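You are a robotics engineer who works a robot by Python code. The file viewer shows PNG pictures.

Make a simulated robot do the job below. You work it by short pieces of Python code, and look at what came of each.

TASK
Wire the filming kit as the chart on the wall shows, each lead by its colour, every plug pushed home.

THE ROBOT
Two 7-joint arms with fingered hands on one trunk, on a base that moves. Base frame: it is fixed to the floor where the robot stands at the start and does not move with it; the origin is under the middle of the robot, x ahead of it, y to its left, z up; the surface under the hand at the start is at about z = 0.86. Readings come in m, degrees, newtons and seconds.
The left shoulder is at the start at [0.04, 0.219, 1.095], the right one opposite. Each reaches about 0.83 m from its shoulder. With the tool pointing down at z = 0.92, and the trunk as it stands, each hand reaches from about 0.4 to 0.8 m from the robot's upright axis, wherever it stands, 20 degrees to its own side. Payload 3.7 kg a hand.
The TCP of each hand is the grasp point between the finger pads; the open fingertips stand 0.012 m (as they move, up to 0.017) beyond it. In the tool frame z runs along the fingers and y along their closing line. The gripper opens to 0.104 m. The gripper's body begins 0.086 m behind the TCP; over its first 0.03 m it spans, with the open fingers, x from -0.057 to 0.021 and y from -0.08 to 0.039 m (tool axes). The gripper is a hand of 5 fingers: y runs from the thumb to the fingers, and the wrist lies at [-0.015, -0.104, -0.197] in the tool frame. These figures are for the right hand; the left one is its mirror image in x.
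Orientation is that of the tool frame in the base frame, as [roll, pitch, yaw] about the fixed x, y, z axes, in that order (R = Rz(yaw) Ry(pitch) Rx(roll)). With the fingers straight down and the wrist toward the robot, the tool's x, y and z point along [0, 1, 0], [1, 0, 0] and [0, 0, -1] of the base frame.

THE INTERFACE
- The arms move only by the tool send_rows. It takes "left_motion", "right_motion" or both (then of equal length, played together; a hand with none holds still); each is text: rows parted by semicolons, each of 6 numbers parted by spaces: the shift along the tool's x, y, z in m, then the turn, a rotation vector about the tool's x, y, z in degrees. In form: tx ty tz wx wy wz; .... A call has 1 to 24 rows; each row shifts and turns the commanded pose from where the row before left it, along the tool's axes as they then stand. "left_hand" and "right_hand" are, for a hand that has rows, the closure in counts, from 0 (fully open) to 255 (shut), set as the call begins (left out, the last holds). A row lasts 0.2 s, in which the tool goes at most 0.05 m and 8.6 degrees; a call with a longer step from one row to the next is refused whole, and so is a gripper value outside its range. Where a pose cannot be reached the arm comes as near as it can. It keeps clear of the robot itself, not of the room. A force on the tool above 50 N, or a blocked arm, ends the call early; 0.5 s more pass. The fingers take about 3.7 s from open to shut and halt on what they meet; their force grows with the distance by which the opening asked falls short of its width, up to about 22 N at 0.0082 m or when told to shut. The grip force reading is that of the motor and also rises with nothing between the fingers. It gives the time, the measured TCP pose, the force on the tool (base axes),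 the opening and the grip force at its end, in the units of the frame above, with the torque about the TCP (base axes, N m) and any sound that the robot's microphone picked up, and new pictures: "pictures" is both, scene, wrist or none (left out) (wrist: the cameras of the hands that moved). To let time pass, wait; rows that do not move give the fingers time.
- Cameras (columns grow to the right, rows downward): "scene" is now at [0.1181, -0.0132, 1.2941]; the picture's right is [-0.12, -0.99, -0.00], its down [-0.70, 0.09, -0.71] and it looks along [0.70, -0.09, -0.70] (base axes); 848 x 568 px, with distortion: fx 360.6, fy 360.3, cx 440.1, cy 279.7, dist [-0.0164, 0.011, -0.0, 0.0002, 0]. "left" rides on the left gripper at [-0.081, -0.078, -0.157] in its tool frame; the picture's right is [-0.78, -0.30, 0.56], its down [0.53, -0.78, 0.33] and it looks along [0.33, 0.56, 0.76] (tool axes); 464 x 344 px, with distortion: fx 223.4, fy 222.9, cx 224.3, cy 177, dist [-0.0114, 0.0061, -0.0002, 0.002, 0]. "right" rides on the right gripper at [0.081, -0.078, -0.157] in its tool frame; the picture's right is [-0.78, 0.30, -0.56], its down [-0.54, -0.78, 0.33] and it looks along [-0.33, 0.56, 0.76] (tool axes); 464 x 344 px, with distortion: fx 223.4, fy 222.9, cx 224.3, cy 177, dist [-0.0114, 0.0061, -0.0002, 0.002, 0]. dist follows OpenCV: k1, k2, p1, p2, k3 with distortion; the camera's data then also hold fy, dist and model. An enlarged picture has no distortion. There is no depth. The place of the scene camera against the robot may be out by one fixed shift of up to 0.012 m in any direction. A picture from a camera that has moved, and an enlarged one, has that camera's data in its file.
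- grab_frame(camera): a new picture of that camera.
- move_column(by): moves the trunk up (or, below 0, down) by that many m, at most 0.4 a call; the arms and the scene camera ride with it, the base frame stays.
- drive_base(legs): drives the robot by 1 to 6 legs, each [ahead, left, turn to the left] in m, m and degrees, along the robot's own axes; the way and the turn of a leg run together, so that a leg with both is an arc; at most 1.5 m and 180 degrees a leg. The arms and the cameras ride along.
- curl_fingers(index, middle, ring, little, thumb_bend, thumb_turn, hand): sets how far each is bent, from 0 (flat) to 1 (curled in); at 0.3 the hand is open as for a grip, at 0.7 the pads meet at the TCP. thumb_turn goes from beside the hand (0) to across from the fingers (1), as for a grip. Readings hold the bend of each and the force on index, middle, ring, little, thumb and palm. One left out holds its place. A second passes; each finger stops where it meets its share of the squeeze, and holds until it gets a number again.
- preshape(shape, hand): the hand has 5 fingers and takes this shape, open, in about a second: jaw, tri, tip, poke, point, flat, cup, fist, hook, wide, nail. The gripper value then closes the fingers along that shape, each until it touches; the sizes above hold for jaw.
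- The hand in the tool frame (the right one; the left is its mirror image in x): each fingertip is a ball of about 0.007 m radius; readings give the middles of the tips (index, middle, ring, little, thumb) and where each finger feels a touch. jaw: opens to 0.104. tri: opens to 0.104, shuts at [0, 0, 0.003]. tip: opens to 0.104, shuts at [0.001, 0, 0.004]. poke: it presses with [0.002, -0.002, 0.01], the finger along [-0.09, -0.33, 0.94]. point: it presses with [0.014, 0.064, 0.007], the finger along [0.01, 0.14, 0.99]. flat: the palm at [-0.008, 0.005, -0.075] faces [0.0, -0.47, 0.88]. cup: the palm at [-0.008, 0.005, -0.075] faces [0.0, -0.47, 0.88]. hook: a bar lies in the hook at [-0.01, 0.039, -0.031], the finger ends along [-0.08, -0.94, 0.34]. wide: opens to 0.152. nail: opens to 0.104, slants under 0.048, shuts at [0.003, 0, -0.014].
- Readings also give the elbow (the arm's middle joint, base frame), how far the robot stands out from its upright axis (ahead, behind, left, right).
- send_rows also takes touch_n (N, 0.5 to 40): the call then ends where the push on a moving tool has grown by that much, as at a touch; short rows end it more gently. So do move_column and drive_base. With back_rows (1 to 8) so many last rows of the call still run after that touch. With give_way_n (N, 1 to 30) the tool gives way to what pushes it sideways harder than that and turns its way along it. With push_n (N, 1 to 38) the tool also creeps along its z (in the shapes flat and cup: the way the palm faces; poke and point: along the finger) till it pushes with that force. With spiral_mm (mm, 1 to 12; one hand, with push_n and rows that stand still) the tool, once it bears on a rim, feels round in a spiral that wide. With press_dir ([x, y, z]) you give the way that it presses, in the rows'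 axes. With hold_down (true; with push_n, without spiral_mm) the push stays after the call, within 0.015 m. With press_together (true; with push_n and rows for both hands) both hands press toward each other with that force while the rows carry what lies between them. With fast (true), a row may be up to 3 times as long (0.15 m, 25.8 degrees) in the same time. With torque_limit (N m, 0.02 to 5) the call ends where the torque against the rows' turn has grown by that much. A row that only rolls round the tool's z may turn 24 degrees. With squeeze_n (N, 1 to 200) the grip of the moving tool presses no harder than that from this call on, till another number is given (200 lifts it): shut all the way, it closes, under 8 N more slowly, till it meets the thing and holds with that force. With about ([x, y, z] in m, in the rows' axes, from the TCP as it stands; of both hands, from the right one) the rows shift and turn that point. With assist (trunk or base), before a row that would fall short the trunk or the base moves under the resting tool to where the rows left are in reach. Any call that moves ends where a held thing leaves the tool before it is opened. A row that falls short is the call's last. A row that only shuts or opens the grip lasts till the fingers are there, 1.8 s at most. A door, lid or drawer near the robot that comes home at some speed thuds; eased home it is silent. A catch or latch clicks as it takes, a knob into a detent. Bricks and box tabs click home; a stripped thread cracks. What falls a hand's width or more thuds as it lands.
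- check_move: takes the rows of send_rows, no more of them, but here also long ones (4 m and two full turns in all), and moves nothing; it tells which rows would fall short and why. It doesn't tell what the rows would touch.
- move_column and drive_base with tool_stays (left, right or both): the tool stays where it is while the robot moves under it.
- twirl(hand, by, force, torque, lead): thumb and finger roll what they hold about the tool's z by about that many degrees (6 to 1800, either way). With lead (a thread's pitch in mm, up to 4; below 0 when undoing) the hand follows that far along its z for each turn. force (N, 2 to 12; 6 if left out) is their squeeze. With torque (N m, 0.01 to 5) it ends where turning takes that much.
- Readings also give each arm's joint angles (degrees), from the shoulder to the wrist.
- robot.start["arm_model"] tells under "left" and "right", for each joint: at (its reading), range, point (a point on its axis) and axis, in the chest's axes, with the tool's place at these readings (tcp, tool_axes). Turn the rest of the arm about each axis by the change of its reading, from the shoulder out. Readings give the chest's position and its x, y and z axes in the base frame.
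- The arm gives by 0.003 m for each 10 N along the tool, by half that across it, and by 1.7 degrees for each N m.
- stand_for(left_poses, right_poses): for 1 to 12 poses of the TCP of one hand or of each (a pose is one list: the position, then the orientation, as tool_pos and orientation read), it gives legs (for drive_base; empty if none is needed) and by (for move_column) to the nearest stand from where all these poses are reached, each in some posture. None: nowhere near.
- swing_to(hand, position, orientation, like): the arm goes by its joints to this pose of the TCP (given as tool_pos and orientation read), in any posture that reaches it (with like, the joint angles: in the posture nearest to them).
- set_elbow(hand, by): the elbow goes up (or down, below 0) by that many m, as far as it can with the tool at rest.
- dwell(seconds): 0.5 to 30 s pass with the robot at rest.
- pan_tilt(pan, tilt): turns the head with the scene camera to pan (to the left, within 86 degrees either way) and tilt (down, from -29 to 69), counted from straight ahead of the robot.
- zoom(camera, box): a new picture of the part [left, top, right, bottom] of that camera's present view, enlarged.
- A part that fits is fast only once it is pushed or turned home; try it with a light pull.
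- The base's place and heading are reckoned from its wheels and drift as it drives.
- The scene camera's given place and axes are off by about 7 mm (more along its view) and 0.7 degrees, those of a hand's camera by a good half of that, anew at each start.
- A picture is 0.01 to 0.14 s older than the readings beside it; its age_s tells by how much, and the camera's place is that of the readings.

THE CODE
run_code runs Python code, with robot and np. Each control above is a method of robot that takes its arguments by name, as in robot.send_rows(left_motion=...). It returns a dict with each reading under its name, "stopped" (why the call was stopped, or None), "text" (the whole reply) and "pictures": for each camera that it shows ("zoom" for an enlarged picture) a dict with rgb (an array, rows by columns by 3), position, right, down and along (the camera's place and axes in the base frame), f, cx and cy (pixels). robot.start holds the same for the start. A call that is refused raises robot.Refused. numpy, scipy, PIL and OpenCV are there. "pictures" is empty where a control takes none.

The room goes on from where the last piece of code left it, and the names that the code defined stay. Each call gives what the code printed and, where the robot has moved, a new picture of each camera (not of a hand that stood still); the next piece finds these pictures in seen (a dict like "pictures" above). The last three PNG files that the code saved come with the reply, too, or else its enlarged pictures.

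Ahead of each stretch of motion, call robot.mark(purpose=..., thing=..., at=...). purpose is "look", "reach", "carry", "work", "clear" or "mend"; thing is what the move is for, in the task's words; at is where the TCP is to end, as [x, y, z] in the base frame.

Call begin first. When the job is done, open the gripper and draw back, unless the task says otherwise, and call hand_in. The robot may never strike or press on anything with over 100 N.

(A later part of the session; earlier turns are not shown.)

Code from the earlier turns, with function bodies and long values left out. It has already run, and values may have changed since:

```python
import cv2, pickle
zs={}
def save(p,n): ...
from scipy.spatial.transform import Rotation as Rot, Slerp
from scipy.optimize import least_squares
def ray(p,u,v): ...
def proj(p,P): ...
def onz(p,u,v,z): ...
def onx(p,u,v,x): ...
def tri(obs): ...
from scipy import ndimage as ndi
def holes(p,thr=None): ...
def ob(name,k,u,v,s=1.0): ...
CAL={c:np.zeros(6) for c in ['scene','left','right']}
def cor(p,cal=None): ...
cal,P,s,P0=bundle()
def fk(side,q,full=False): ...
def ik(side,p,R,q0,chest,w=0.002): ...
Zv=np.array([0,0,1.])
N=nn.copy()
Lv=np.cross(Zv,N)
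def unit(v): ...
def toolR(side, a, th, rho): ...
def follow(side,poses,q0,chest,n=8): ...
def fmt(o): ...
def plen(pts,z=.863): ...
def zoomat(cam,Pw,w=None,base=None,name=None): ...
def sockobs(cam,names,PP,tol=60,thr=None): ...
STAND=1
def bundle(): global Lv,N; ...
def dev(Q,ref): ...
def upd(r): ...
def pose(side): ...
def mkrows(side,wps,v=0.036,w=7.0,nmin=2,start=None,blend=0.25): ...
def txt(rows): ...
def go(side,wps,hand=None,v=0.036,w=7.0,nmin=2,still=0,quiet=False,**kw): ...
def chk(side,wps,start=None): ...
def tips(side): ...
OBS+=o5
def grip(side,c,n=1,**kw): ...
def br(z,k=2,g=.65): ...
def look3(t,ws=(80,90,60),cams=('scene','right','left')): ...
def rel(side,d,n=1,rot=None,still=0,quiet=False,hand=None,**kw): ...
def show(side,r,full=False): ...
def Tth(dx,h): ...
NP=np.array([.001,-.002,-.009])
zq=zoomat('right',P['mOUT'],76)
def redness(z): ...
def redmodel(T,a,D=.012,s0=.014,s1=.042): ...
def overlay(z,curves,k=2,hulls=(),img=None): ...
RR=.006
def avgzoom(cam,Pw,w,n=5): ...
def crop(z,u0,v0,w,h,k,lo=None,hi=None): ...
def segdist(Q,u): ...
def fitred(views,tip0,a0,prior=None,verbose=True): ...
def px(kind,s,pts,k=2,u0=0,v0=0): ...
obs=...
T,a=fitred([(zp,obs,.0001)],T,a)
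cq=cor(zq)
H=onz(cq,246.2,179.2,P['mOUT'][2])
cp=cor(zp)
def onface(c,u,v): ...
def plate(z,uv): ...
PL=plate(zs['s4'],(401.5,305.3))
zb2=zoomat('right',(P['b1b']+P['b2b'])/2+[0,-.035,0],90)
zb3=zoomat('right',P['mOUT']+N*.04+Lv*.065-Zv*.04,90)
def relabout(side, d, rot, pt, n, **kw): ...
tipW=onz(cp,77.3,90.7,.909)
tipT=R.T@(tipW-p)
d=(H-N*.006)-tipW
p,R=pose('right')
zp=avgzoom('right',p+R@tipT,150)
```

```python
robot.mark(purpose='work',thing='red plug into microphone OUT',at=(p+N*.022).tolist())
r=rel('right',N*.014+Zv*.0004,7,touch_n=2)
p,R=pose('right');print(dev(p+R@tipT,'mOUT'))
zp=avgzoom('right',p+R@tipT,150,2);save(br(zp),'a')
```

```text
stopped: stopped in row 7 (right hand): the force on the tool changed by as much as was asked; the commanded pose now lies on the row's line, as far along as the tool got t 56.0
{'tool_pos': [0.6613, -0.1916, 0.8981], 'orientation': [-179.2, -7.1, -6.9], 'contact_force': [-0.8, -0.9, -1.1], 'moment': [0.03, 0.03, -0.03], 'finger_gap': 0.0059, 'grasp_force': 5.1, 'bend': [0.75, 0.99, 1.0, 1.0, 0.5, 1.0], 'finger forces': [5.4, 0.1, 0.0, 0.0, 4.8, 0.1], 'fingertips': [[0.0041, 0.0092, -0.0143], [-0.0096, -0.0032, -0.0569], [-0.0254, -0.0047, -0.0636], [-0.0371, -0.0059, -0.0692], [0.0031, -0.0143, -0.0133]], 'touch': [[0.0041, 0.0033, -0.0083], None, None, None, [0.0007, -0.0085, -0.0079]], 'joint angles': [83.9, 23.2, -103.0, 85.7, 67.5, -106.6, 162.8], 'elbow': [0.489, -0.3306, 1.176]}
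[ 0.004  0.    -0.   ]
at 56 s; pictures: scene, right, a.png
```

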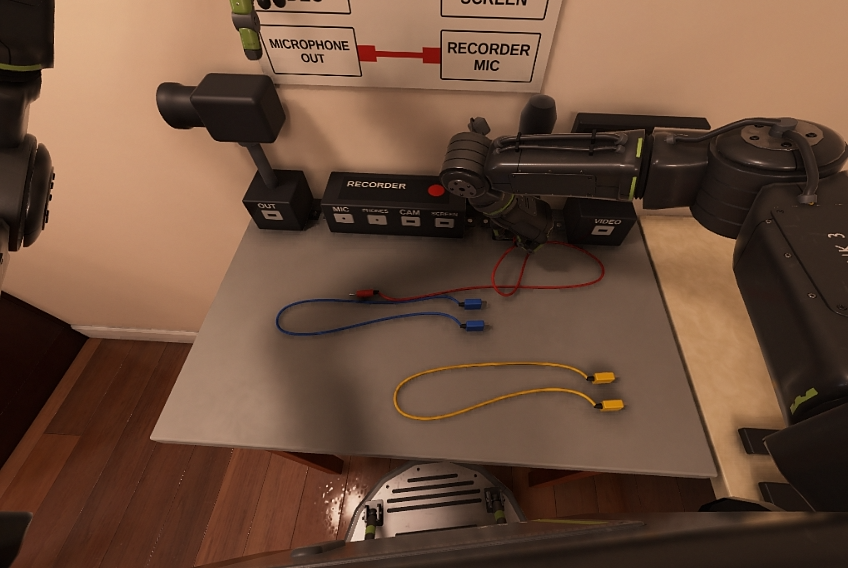

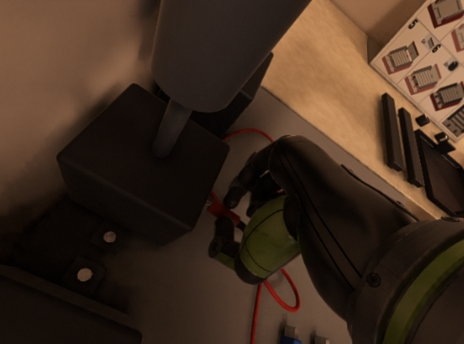

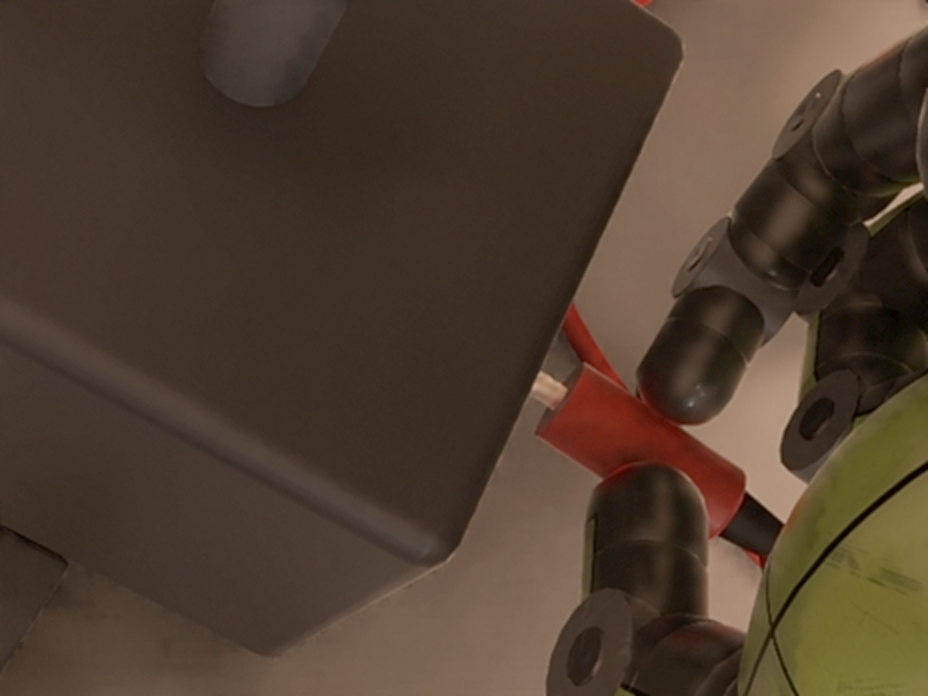

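```python
zp=avgzoom('right',p+R@NP+N*.006,78,6)
save(crop(zp,110,70,300,230,4),'a')
za=zoomat('scene',P['mOUT']-N*.02,70);save(br(za,1),'b')
Lp=robot.grab_frame(camera='left')['pictures']['left'];Lp['cam']='left';print(proj(cor(Lp),P['mOUT']))
```

```text
[520.4203 166.8398]
at 56 s; pictures: a.png, b.png
```

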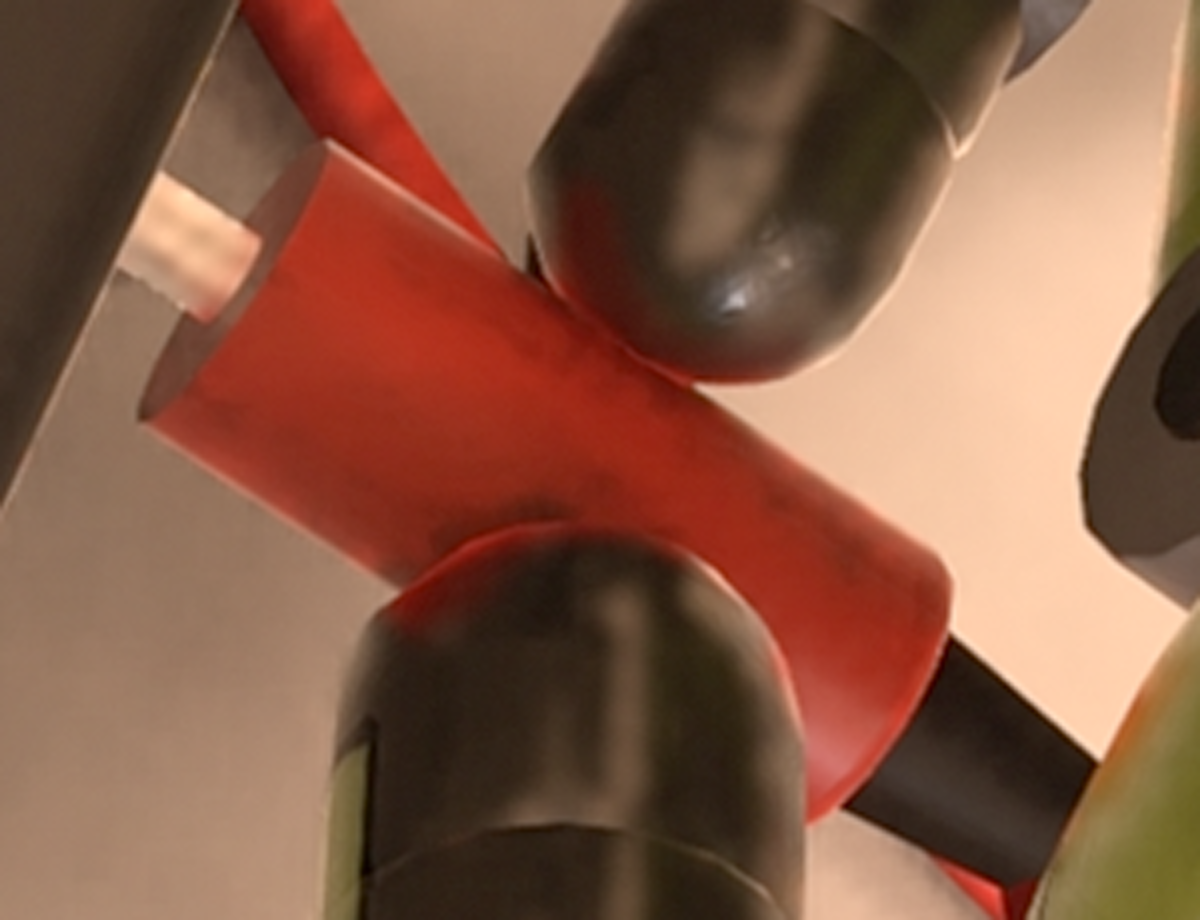

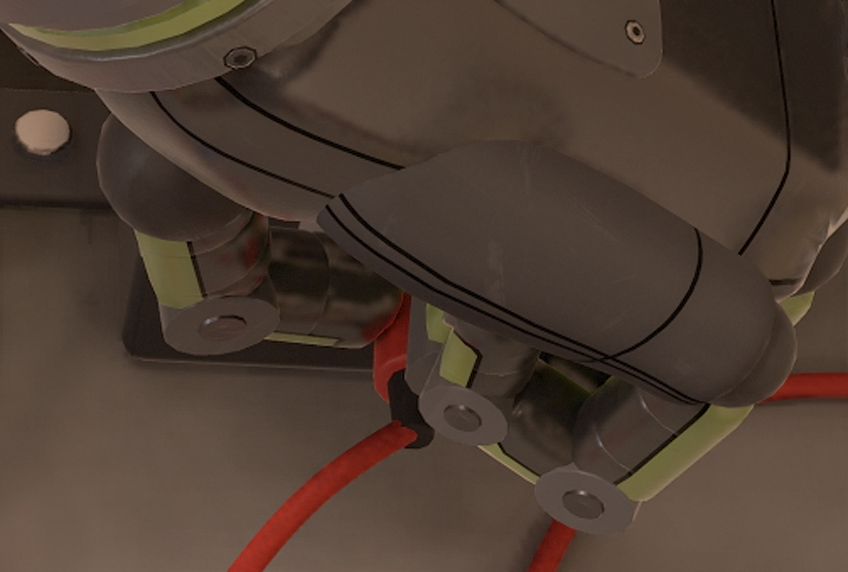

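```python
def cor(p,cal=None):
    cal=cal or CAL
    c=cal[p['cam']]
    M=np.c_[p['right'],p['down'],p['along']]
    q={k:v for k,v in p.items()}
    q['position']=p['position']+M@c[:3]+(cal['shift'] if p['cam']=='scene' else 0)+VS.get(vkey(p),0)
    M2=M@Rot.from_rotvec(c[3:]).as_matrix()
    q['right'],q['down'],q['along']=M2.T
    return q
VS={}
def vkey(p): return tuple(np.round(np.r_[p['position'],p['along']],4))
def anchor(cam,names,near=None,thr=None):
    # per-view shift that puts the seen sockets on their known places
    o=sockobs(cam,names,P,thr=thr)
    if not o: print('no anchor');return o
    k=vkey(o[0][1]);VS.pop(k,None);A=np.eye(3)*.02;b=np.zeros(3)
    for n,z,u,v,s in o:
        z['stand']=STAND
        oo,d=ray(cor(z),u,v);M=(np.eye(3)-np.outer(d,d))/(1 if near is None else 1+(np.linalg.norm(P[n]-P[near])/.1)**2);A+=M;b+=M@(P[n]-oo)
    VS[k]=np.linalg.solve(A,b);print('view shift mm',VS[k]*1000);return o
def dev(Q,ref): d=Q-P[ref];return (1000*np.array([d@N,d@Lv,d[2]])).round(1)
o6=anchor('scene',['CAM','SCR','VID'],'mOUT')
k=dict(k=4,u0=110,v0=70)
obs=px('rim',3,[(326,140),(290,167),(245,220),(182,313),(150,380),(140,418),(185,385),(235,325),(285,250),(320,180)],**k)
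obs+=px('sil',.00175,[(170,176),(250,229),(125,272),(200,318)],**k)+px('sil',0,[(400,186),(500,255),(750,425),(900,528),(200,455),(380,575)],**k)+px('rim',4,[(945,640),(905,730),(860,785)],**k)
T,a=fitred([(zp,obs,.0001)],p+R@tipT,N)
print('mono tip',dev(T,'mOUT'),'axis',a@Lv,a[2],'tool',R.T@(T-p),R.T@a)
cp=cor(zp)
for u,v in [(238,0),(0,510)]: print('top edge',dev(onz(cp,110+u/4,70+v/4,.9385),'mOUT'))
save(overlay(za,redmodel(T,a),1,[(3,4)]),'a')
T2=T+unit(cp['position']-T)*.006
save(overlay(za,redmodel(T2,a),1,[(3,4)]),'b');print(dev(T2,'mOUT'))
```

```text
scene CAM resid [ 2.2 -4. ] 2142
scene SCR resid [ 1.7 -3.7] 2180
scene VID resid [ 0.8 -4. ] 2099
view shift mm [-0.6484  0.3208 -0.1763]
res [ 0.   0.  -0.   0.3  0.2 -0.1 -0.4  0.3  0.1  0.5 -0.  -0.2  0.2  0.2  0.3  1.4  0.6  0.5  0.1 -0.1 -0.5 -0.9 -0.8  0.6 -0.9  0. ] sd deg [0.4 0.5]
mono tip [ 2.6 -4.3 -5.4] axis -0.0831809242140914 -0.03639064797336653 tool [0.0292 0.0034 0.0011] [0.9798 0.124  0.157 ]
top edge [ 1.4  7.7 32.6]
top edge [ 1.5 24.7 32.6]
[ 3.6 -1.7 -0.1]
at 56 s; pictures: a.png, b.png
```

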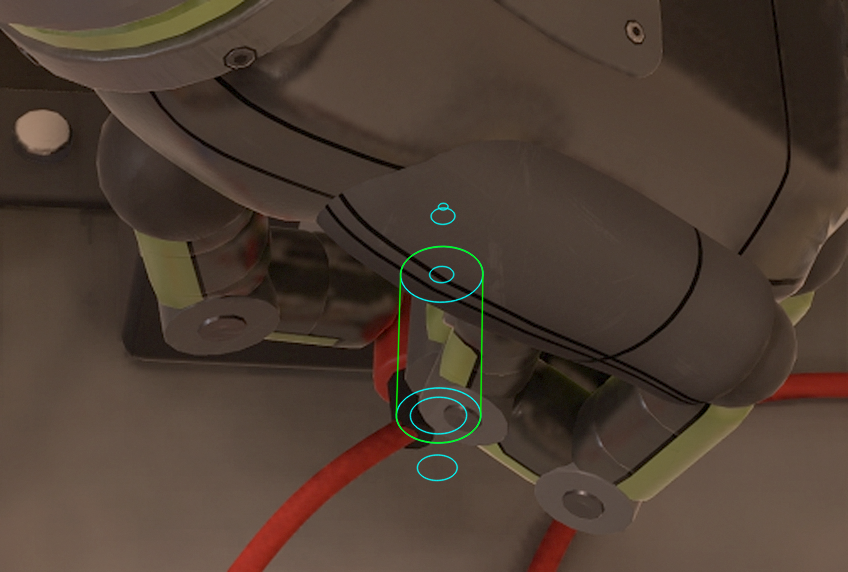

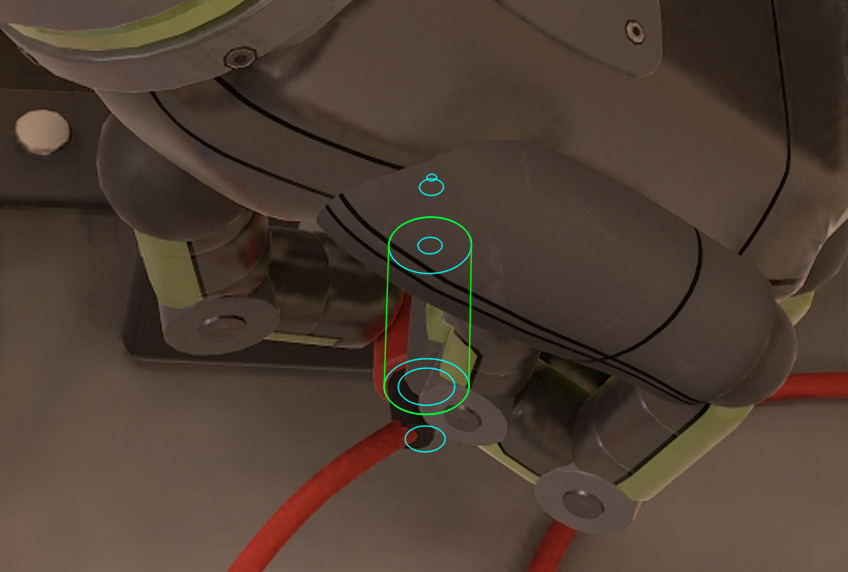

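```python
OBS+=o6
r=rel('right',-Lv*.002-Zv*.0008+N*.001,2,quiet=True)
r=rel('right',N*.008,4,touch_n=5,squeeze_n=9)
p,R=pose('right');print(dev(p+R@tipT,'mOUT'))
zp=avgzoom('right',p+R@NP+N*.006,78,3);save(crop(zp,110,70,300,230,3),'a')
za=zoomat('scene',P['mOUT']-N*.02,70);save(br(za,1),'b')
```

```text
stopped: None t 57.6
{'tool_pos': [0.6658, -0.1964, 0.897], 'orientation': [-179.1, -7.3, -6.9], 'contact_force': [-3.9, 0.2, -0.4], 'moment': [0.0, -0.04, -0.01], 'finger_gap': 0.005, 'grasp_force': 8.6, 'bend': [0.75, 1.0, 1.0, 1.0, 0.5, 1.0], 'finger forces': [7.6, 0.1, 0.0, 0.1, 7.4, 0.1], 'fingertips': [[0.0025, 0.0091, -0.0127], [-0.009, -0.0017, -0.058], [-0.0249, -0.0049, -0.0646], [-0.0377, -0.0066, -0.071], [0.0006, -0.0124, -0.0153]], 'touch': [[0.0001, 0.0039, -0.0073], None, None, None, [-0.0018, -0.008, -0.0071]], 'joint angles': [83.8, 23.0, -103.0, 83.7, 67.0, -105.9, 160.9], 'elbow': [0.4868, -0.3296, 1.1749]}
[ 9.3 -4.  -1.2]
at 58 s; pictures: scene, right, a.png, b.png
```

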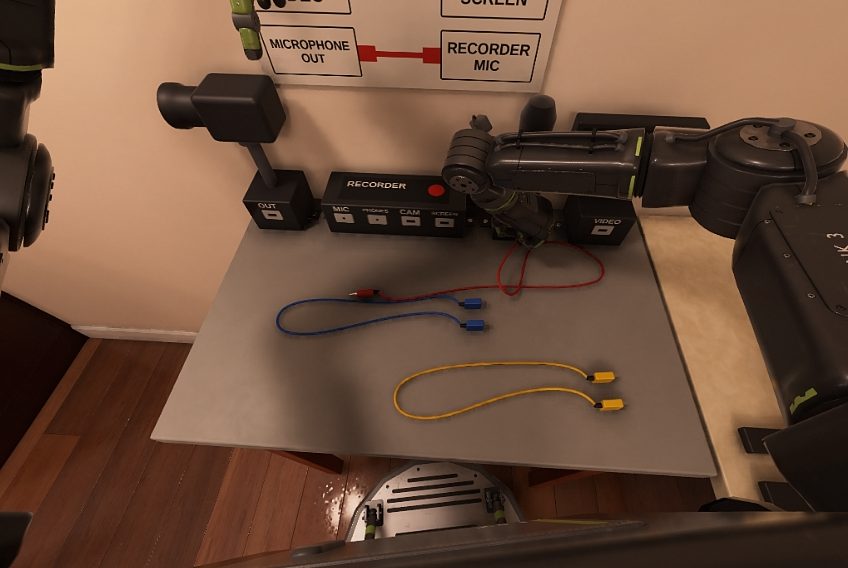

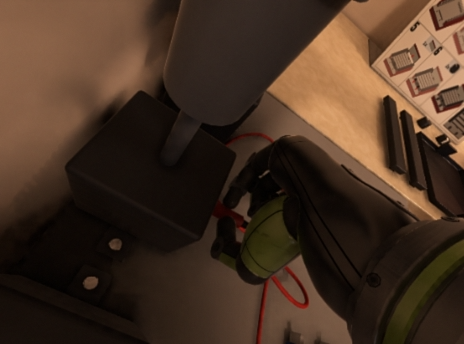

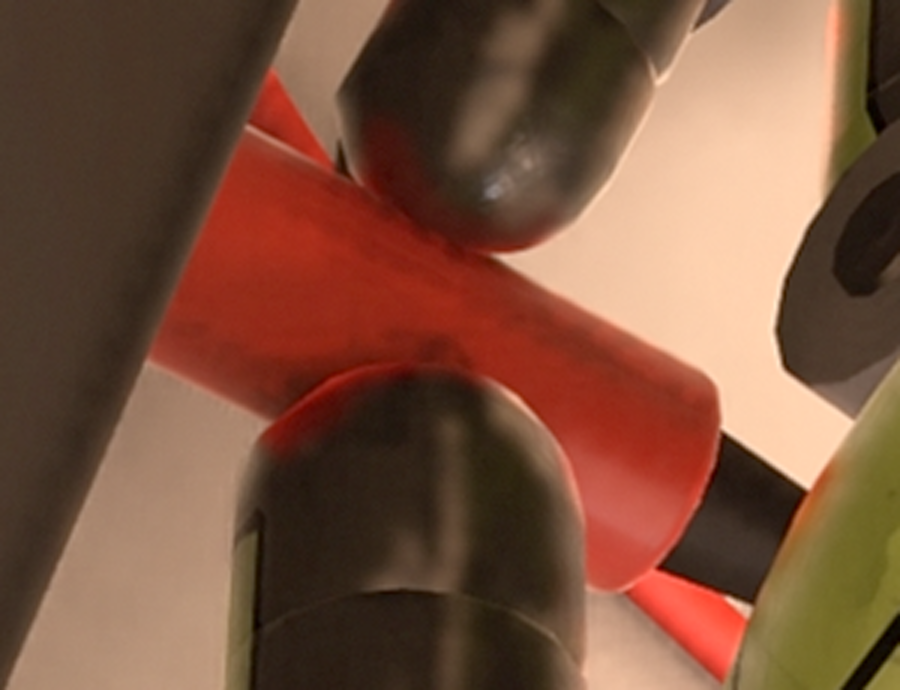

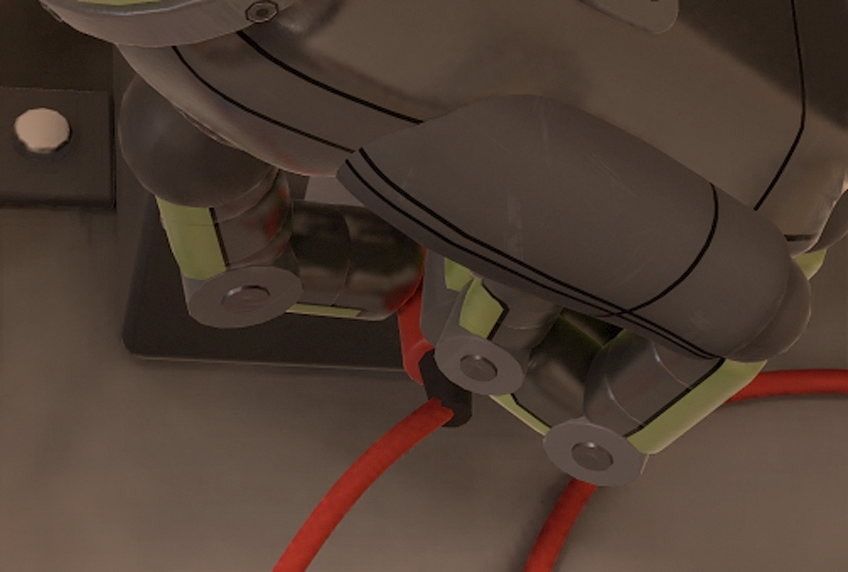

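```python
o6=anchor('scene',['CAM','SCR','VID'],'mOUT')
print(dev(onz(cor(za),451,413,P['mOUT'][2]),'mOUT'))
k=dict(k=3,u0=110,v0=70)
obs=px('sil',0,[(260,132),(330,172),(520,266),(680,361),(170,366),(260,411)],**k)+px('rim',4,[(720,430),(700,510),(660,570)],**k)
T,a=fitred([(zp,obs,.0001)],p+R@tipT,N,prior=lambda T,a:[(a[2]+.01)/.01])
print('mono tip',dev(T+unit(cp['position']-T)*.0065,'mOUT'),'axis',a@Lv,a[2])
cp=cor(zp)
for u,v in [(298,0),(0,682)]: print('top edge',dev(onz(cp,110+u/3,70+v/3,.9385),'mOUT'))
save(overlay(za,redmodel(P['mOUT']+N*.007,N),2,[(3,4)])[400:1000,500:1300],'a')
```

```text
scene CAM resid [ 2.  -3.8] 2125
scene SCR resid [ 1.6 -3.6] 2168
scene VID resid [ 0.4 -3.7] 2119
view shift mm [-0.7465  0.3279 -0.11  ]
[-42.3  -1.9   0. ]
res [-0.   0.   0.  -0.1 -0.7  1.9 -0.7  0.1 -0.5  1.7 -0.7 -1.   0.1] sd deg [0.5 0.6]
mono tip [ 7.5 -4.  -2.2] axis 0.04074017139222161 -0.009416193716482172
top edge [ 3.3  1.3 32.6]
top edge [ 3.4 30.6 32.6]
at 58 s; pictures: a.png
```

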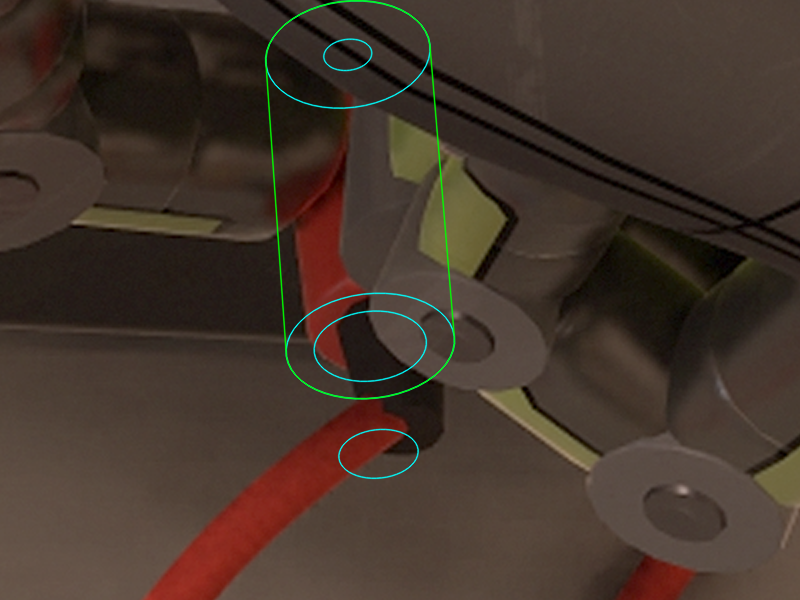

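```python
r=rel('right',N*.012+Lv*.0012,4,touch_n=10,squeeze_n=12)
p,R=pose('right');print(dev(p+R@tipT,'mOUT'))
zp=avgzoom('right',p+R@NP+N*.006,78,3);save(crop(zp,110,70,300,230,3),'a')
za=zoomat('scene',P['mOUT']-N*.02,70);o6=anchor('scene',['CAM','SCR','VID'],'mOUT');save(overlay(za,redmodel(P['mOUT']+N*.014,N),2,[(3,4)])[300:1000,400:1300],'b')
```

```text
stopped: None t 58.9
{'tool_pos': [0.678, -0.1966, 0.8958], 'orientation': [-179.1, -7.2, -6.9], 'contact_force': [-8.3, 0.2, -1.4], 'moment': [-0.02, -0.08, -0.04], 'finger_gap': 0.0048, 'grasp_force': 12.0, 'bend': [0.75, 1.0, 1.0, 1.0, 0.5, 1.0], 'finger forces': [11.7, 0.1, 0.1, 0.1, 11.2, 0.0], 'fingertips': [[0.0025, 0.0091, -0.0127], [-0.0091, -0.0019, -0.059], [-0.0249, -0.0049, -0.0646], [-0.0377, -0.0066, -0.071], [0.0006, -0.0124, -0.0153]], 'touch': [[0.0008, 0.004, -0.0089], None, None, None, [-0.0011, -0.0066, -0.0092]], 'joint angles': [83.6, 21.9, -102.9, 80.4, 66.6, -105.1, 158.8], 'elbow': [0.4887, -0.3234, 1.1744]}
[21.4 -2.3 -2.4]
scene CAM resid [ 2.3 -4.2] 2111
scene SCR resid [ 2.6 -3.8] 2162
scene VID resid [ 1.2 -3.9] 2117
view shift mm [-0.7338  0.471  -0.1   ]
at 59 s; pictures: scene, right, a.png, b.png
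```

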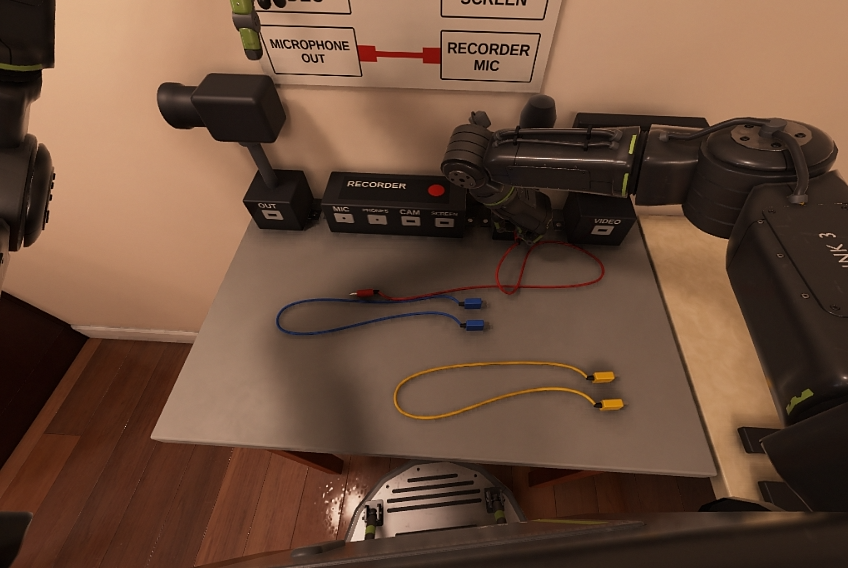

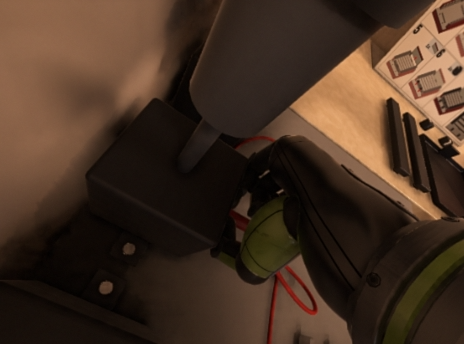

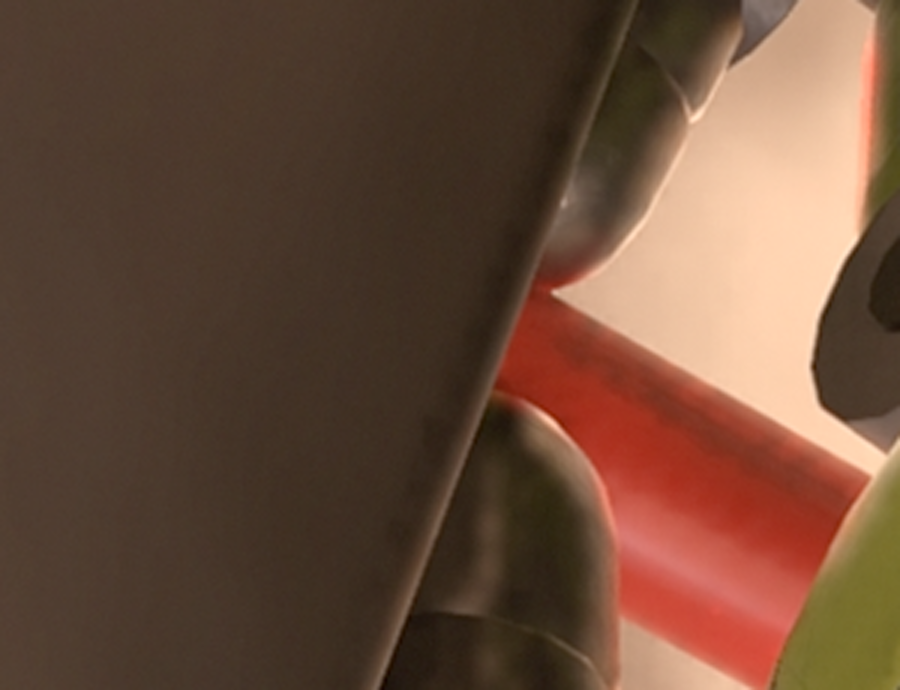

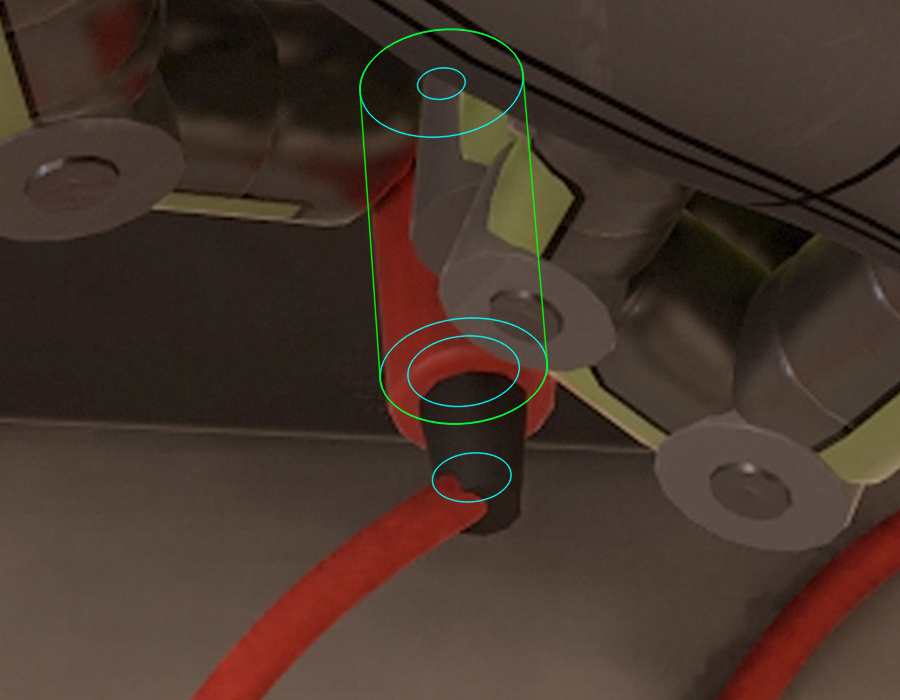

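```python
r=rel('right',-N*.003,2,hand=212,quiet=True)
r=rel('right',-N*.024+Zv*.001,3);
r=grip('right',255,squeeze_n=10)
p,R=pose('right');print(dev(tips('right')[0],'mOUT'),dev(tips('right')[4],'mOUT'))
zp=avgzoom('right',p+R@NP+N*.02,90,3);save(br(zp),'a')
```

```text
stopped: None t 61.0
{'tool_pos': [0.6555, -0.1922, 0.8989], 'orientation': [-179.1, -7.3, -7.0], 'contact_force': [-0.9, -0.1, 0.5], 'moment': [0.0, -0.01, -0.03], 'finger_gap': 0.0181, 'grasp_force': 0.1, 'bend': [0.72, 0.93, 0.95, 0.96, 0.5, 1.0], 'finger forces': [0.1, 0.1, 0.1, 0.1, 0.0, 0.1], 'fingertips': [[0.0029, 0.0165, -0.0141], [-0.0089, -0.0042, -0.047], [-0.0253, -0.0071, -0.0547], [-0.0364, -0.0087, -0.0617], [0.0021, -0.0166, -0.0146]], 'joint angles': [83.3, 23.9, -102.1, 87.4, 66.9, -107.5, 163.5], 'elbow': [0.4868, -0.3296, 1.1739]}
stopped: None t 62.5
{'tool_pos': [0.6552, -0.1916, 0.8992], 'orientation': [-179.1, -7.3, -7.0], 'contact_force': [-0.9, 0.3, 3.7], 'mean force': [-0.19, -0.17, 0.41], 'moment': [-0.02, 0.01, -0.01], 'finger_gap': 0.0003, 'grasp_force': 0.1, 'bend': [0.77, 0.96, 0.97, 0.98, 1.0, 1.0], 'finger forces': [4.2, 0.0, 0.1, 0.0, 0.0, 0.0], 'fingertips': [[0.0041, 0.0036, -0.0145], [-0.0082, -0.0043, -0.0497], [-0.0254, -0.0074, -0.0592], [-0.0357, -0.0081, -0.0652], [0.0033, -0.0079, -0.017]], 'touch': [[0.0056, -0.0006, -0.0121], None, None, None, None], 'joint angles': [83.4, 23.9, -102.1, 87.3, 67.0, -107.6, 163.4], 'elbow': [0.4868, -0.3296, 1.1739]}
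[-30.2  -6.8   8.1] [-31.8   4.6  10.7]
at 63 s; pictures: scene, right, a.png
```

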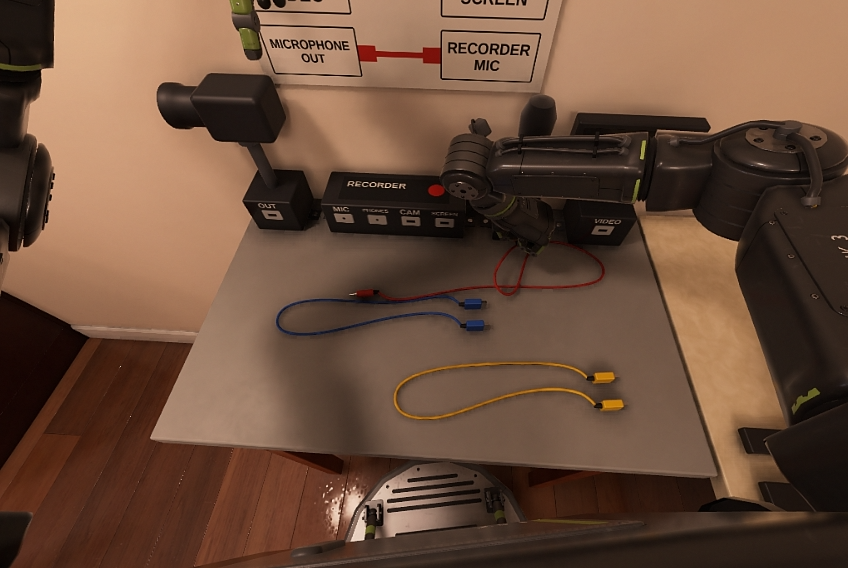

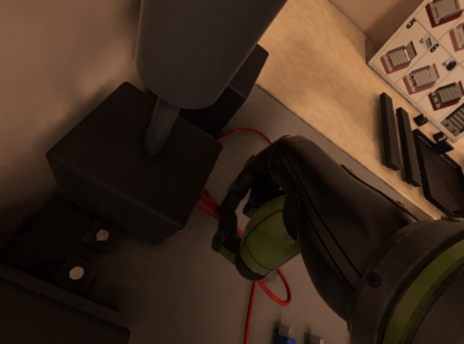

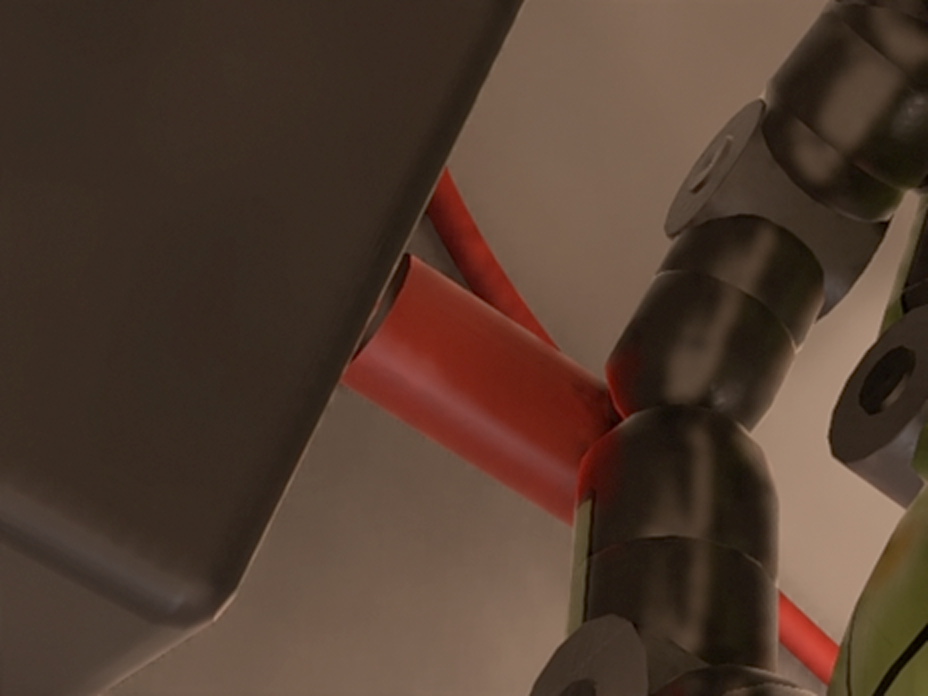

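```python
r=grip('right',205)
r=rel('right',-N*.005-Zv*.007,3,quiet=True)
p,R=pose('right');print(dev(tips('right')[0],'mOUT'),dev(tips('right')[4],'mOUT'),r['right_finger forces'])
zp=avgzoom('right',P['mOUT']-N*.025,90,4);save(br(zp),'a')
za=zoomat('scene',P['mOUT']-N*.02,70);o6=anchor('scene',['CAM','SCR','VID'],'mOUT');save(overlay(za,redmodel(P['mOUT']+N*.007,N),2,[(3,4)])[400:1100,400:1300],'b')
```

```text
stopped: None t 63.6
{'tool_pos': [0.655, -0.1921, 0.8982], 'orientation': [-179.1, -7.2, -6.9], 'contact_force': [0.0, 0.0, -0.3], 'mean force': [-0.1, -0.09, 1.19], 'moment': [0.01, 0.01, -0.01], 'finger_gap': 0.0203, 'grasp_force': 0.1, 'bend': [0.72, 0.93, 0.95, 0.96, 0.5, 1.0], 'finger forces': [0.0, 0.1, 0.1, 0.0, 0.0, 0.0], 'fingertips': [[0.0031, 0.0166, -0.014], [-0.0081, -0.0038, -0.0467], [-0.0244, -0.0067, -0.054], [-0.0357, -0.0082, -0.0622], [0.0022, -0.0175, -0.0143]], 'joint angles': [83.3, 23.9, -102.1, 87.3, 67.0, -107.5, 163.5], 'elbow': [0.4868, -0.3296, 1.1739]}
[-36.6 -19.9  -0.8] [-38.9  14.1  -0.1] [0.1, 0.1, 0.1, 0.0, 0.0, 0.0]
scene CAM resid [ 2.4 -4.3] 2128
scene VID resid [ 0.9 -4. ] 2120
view shift mm [-0.6753  0.3455 -0.1397]
at 65 s; pictures: scene, right, a.png, b.png
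```

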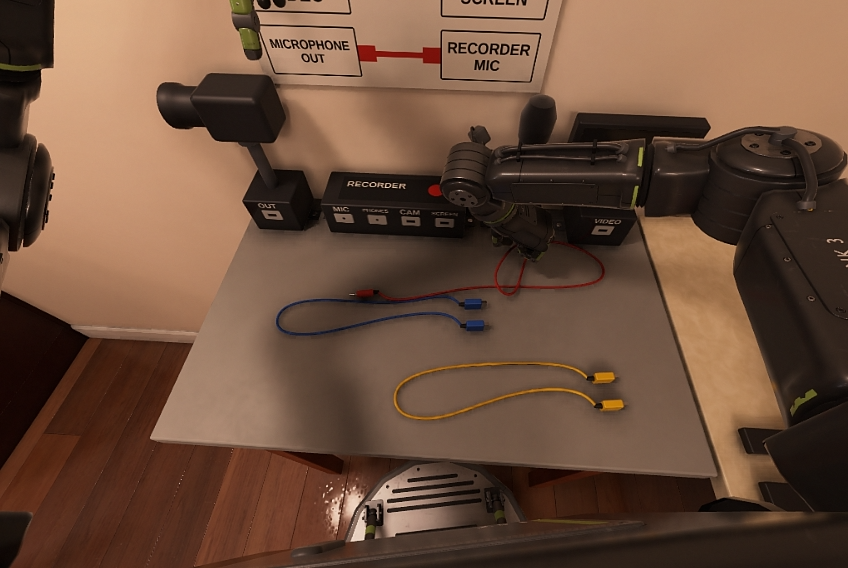

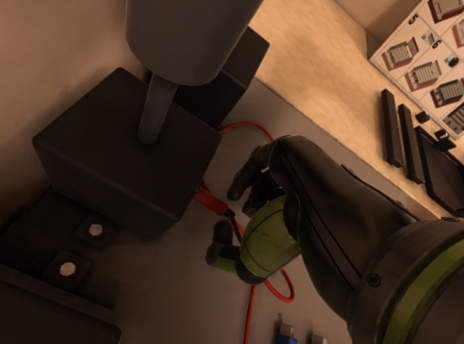

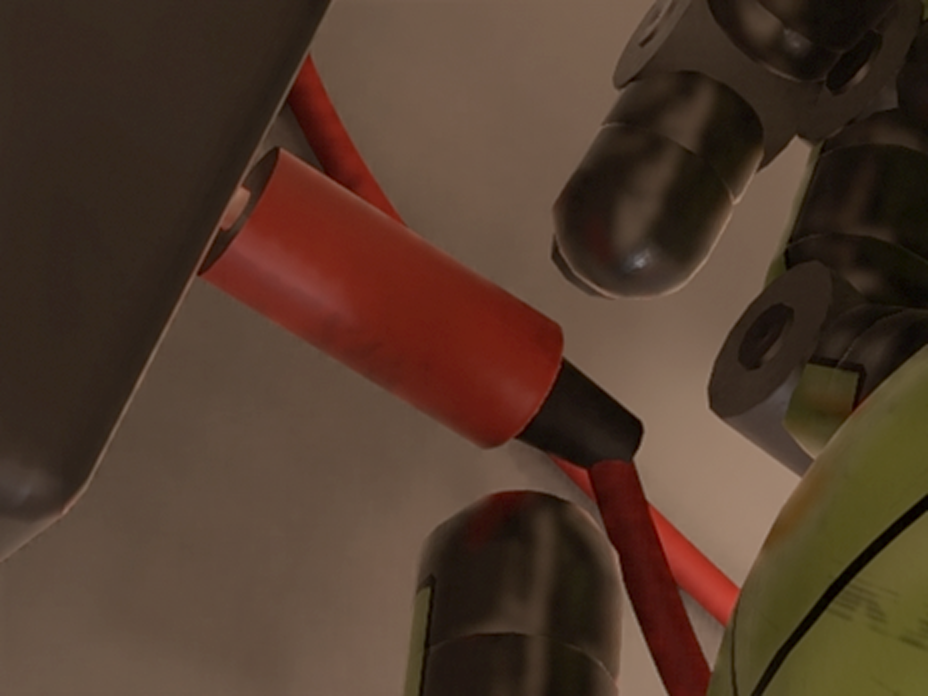

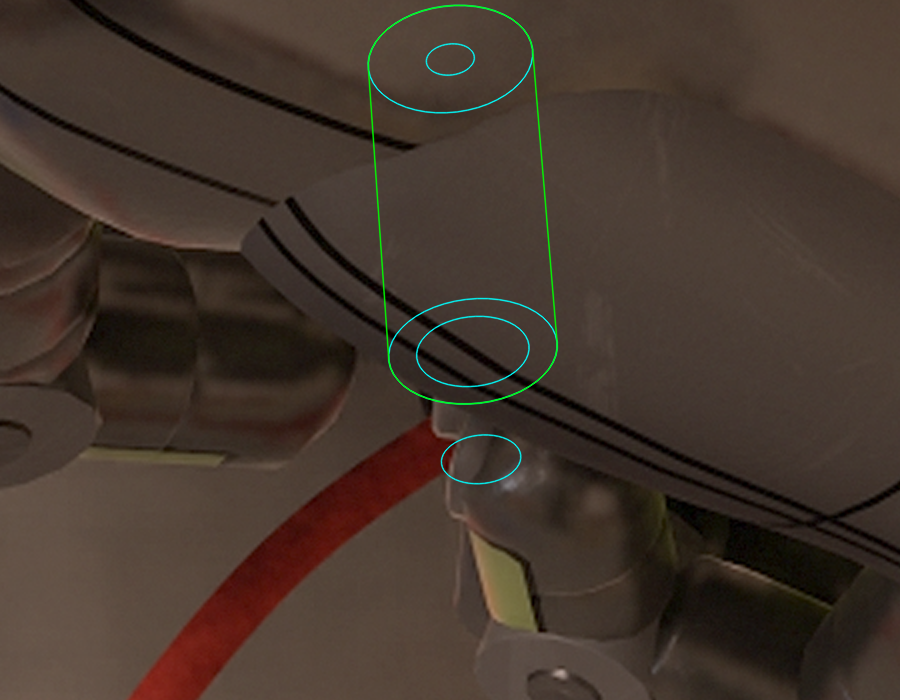

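```python
obs=px('rim',3,[(278,148),(256,162),(241,183),(214,235),(198,271),(222,252),(247,218),(270,180)])
obs+=px('sil',0,[(300,161),(420,236),(545,314),(215,286),(350,364),(475,441)])+px('rim',4,[(562,355),(545,402),(515,437)])+px('pt',.052,[(625,445)])
T,a=fitred([(zp,obs,.0001)],P['mOUT'],N)
cp=cor(zp);T2=T+unit(cp['position']-T)*.0065
print('tip',dev(T2,'mOUT'),'axis',a@Lv,a[2],'shoulder tool',R.T@(T2-a*.042-p),dev(T2-a*.042,'mOUT'))
for u,v in [(331,0),(110,445)]: print('top edge',dev(onz(cp,u/2,v/2,.9385),'mOUT'))
print([dev(onz(cor(za),(400+458)/2,(400+420)/2,P['mOUT'][2]+dz),'mOUT') for dz in (0,.002,.004)])
print('box top',dev(onface(cor(zs['s4']),420,155),'mOUT'))
save(overlay(zp,redmodel(T,a),2,[(3,4)]),'a')
```

```text
res [ 0.   0.   0.  -0.3  2.   1.9 -0.2 -0.1 -0.2  0.6  1.3 -0.2 -1.2 -2.3 -0.1 -1.9 -1.5  0.6 -3.7  0.1  4.5  2.9] sd deg [0.4 0.6]
tip [ 8.9 -3.4 -4.9] axis -0.13079196315469535 -0.23128987738289494 shoulder tool [ 0.0095 -0.0053 -0.0185] [-31.6   2.1   4.8]
top edge [ 2.2 -0.4 32.6]
top edge [ 1.8 32.7 32.6]
[array([-41.6,   1.4,   0. ]), array([-43.3,   1.9,   2. ]), array([-44.9,   2.4,   4. ])]
box top [ 0.   1.9 31. ]
at 65 s; pictures: a.png
```

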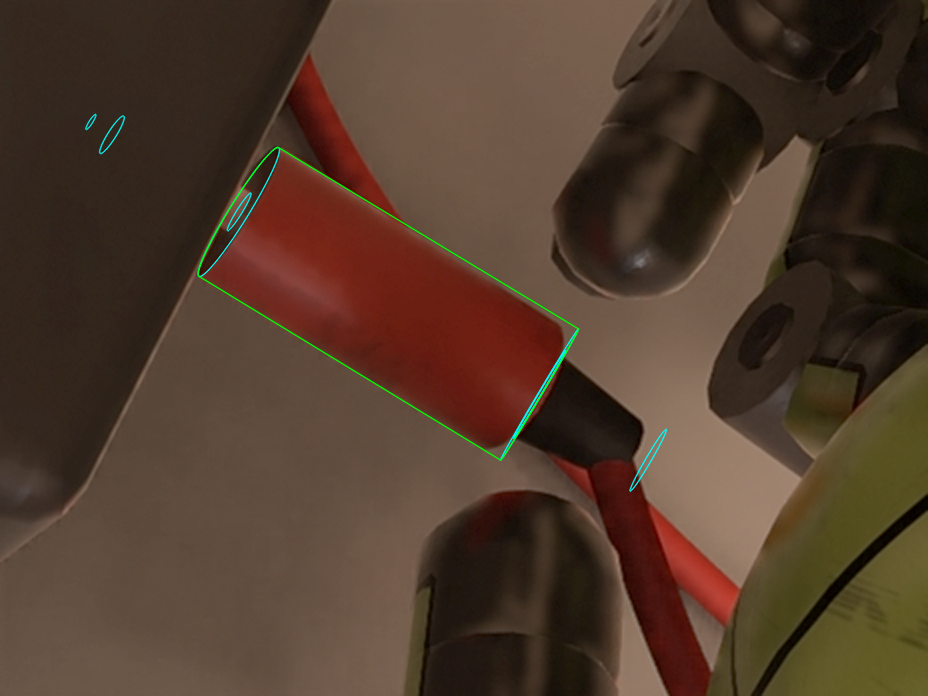

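```python
T,a=fitred([(zp,obs,.0001)],P['mOUT']+N*.007-Zv*.004,N+Zv*.1)
T2=T+unit(cp['position']-T)*.0065
print('tip',dev(T2,'mOUT'),'axis',a@Lv,a[2],'shoulder tool',R.T@(T2-a*.042-p),dev(T2-a*.042,'mOUT'))
print(proj(cor(za),tips('right')[[0,4]])*2-400, 2*za['f']*.008/((tips('right')[4]-za['position'])@za['along']))
save(overlay(zp,redmodel(T,a),2,[(3,4)]),'a')
```

```text
res [ 0.   0.   0.  -0.1  2.1  2.  -0.1 -0.  -0.1  0.8  1.4 -0.1 -1.2 -2.2 -0.  -1.7 -1.3  0.4 -4.  -0.3  4.3  2.7] sd deg [0.4 0.7]
tip [ 8.8 -3.5 -5.3] axis -0.12847953431812612 -0.22841710240216956 shoulder tool [ 0.0094 -0.0051 -0.018 ] [-31.7   1.9   4.3]
[[747.15   387.4399]
 [279.6966 383.5896]] 110.13733534001726
at 65 s; pictures: a.png
```

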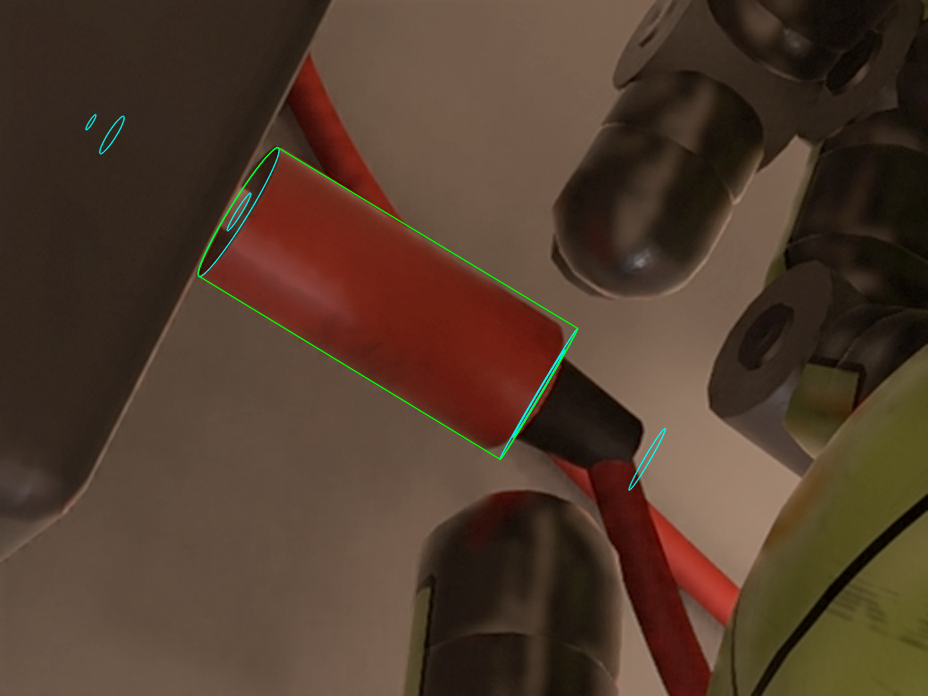

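```python
r=rel('right',-N*.002-Zv*.0015+Lv*.001,2,hand=255,squeeze_n=10,still=2)
print(dev(tips('right')[0],'mOUT'),dev(tips('right')[4],'mOUT'))
zp=avgzoom('right',P['mOUT']-N*.025,90,2);save(br(zp),'a')
```

```text
stopped: None t 65.8
{'tool_pos': [0.6469, -0.1894, 0.8903], 'orientation': [-179.1, -7.2, -6.9], 'contact_force': [-0.2, 0.1, -0.1], 'mean force': [0.46, -0.15, 0.76], 'moment': [0.01, 0.04, -0.01], 'finger_gap': 0.0034, 'grasp_force': 9.8, 'bend': [0.75, 0.93, 0.95, 0.96, 0.5, 1.0], 'finger forces': [2.9, 0.0, 0.0, 0.1, 0.4, 0.0], 'fingertips': [[0.005, 0.0079, -0.0132], [-0.0083, -0.0045, -0.0473], [-0.0244, -0.0067, -0.054], [-0.0357, -0.0082, -0.0622], [0.0034, -0.0112, -0.0151]], 'touch': [[0.0051, 0.0027, -0.0132], None, None, None, [0.0029, -0.0034, -0.0133]], 'joint angles': [82.2, 24.1, -102.3, 88.5, 66.5, -107.4, 165.0], 'elbow': [0.485, -0.3341, 1.1673]}
[-37.5 -10.2  -2. ] [-40.1   8.8  -0. ]
at 66 s; pictures: scene, right, a.png
```

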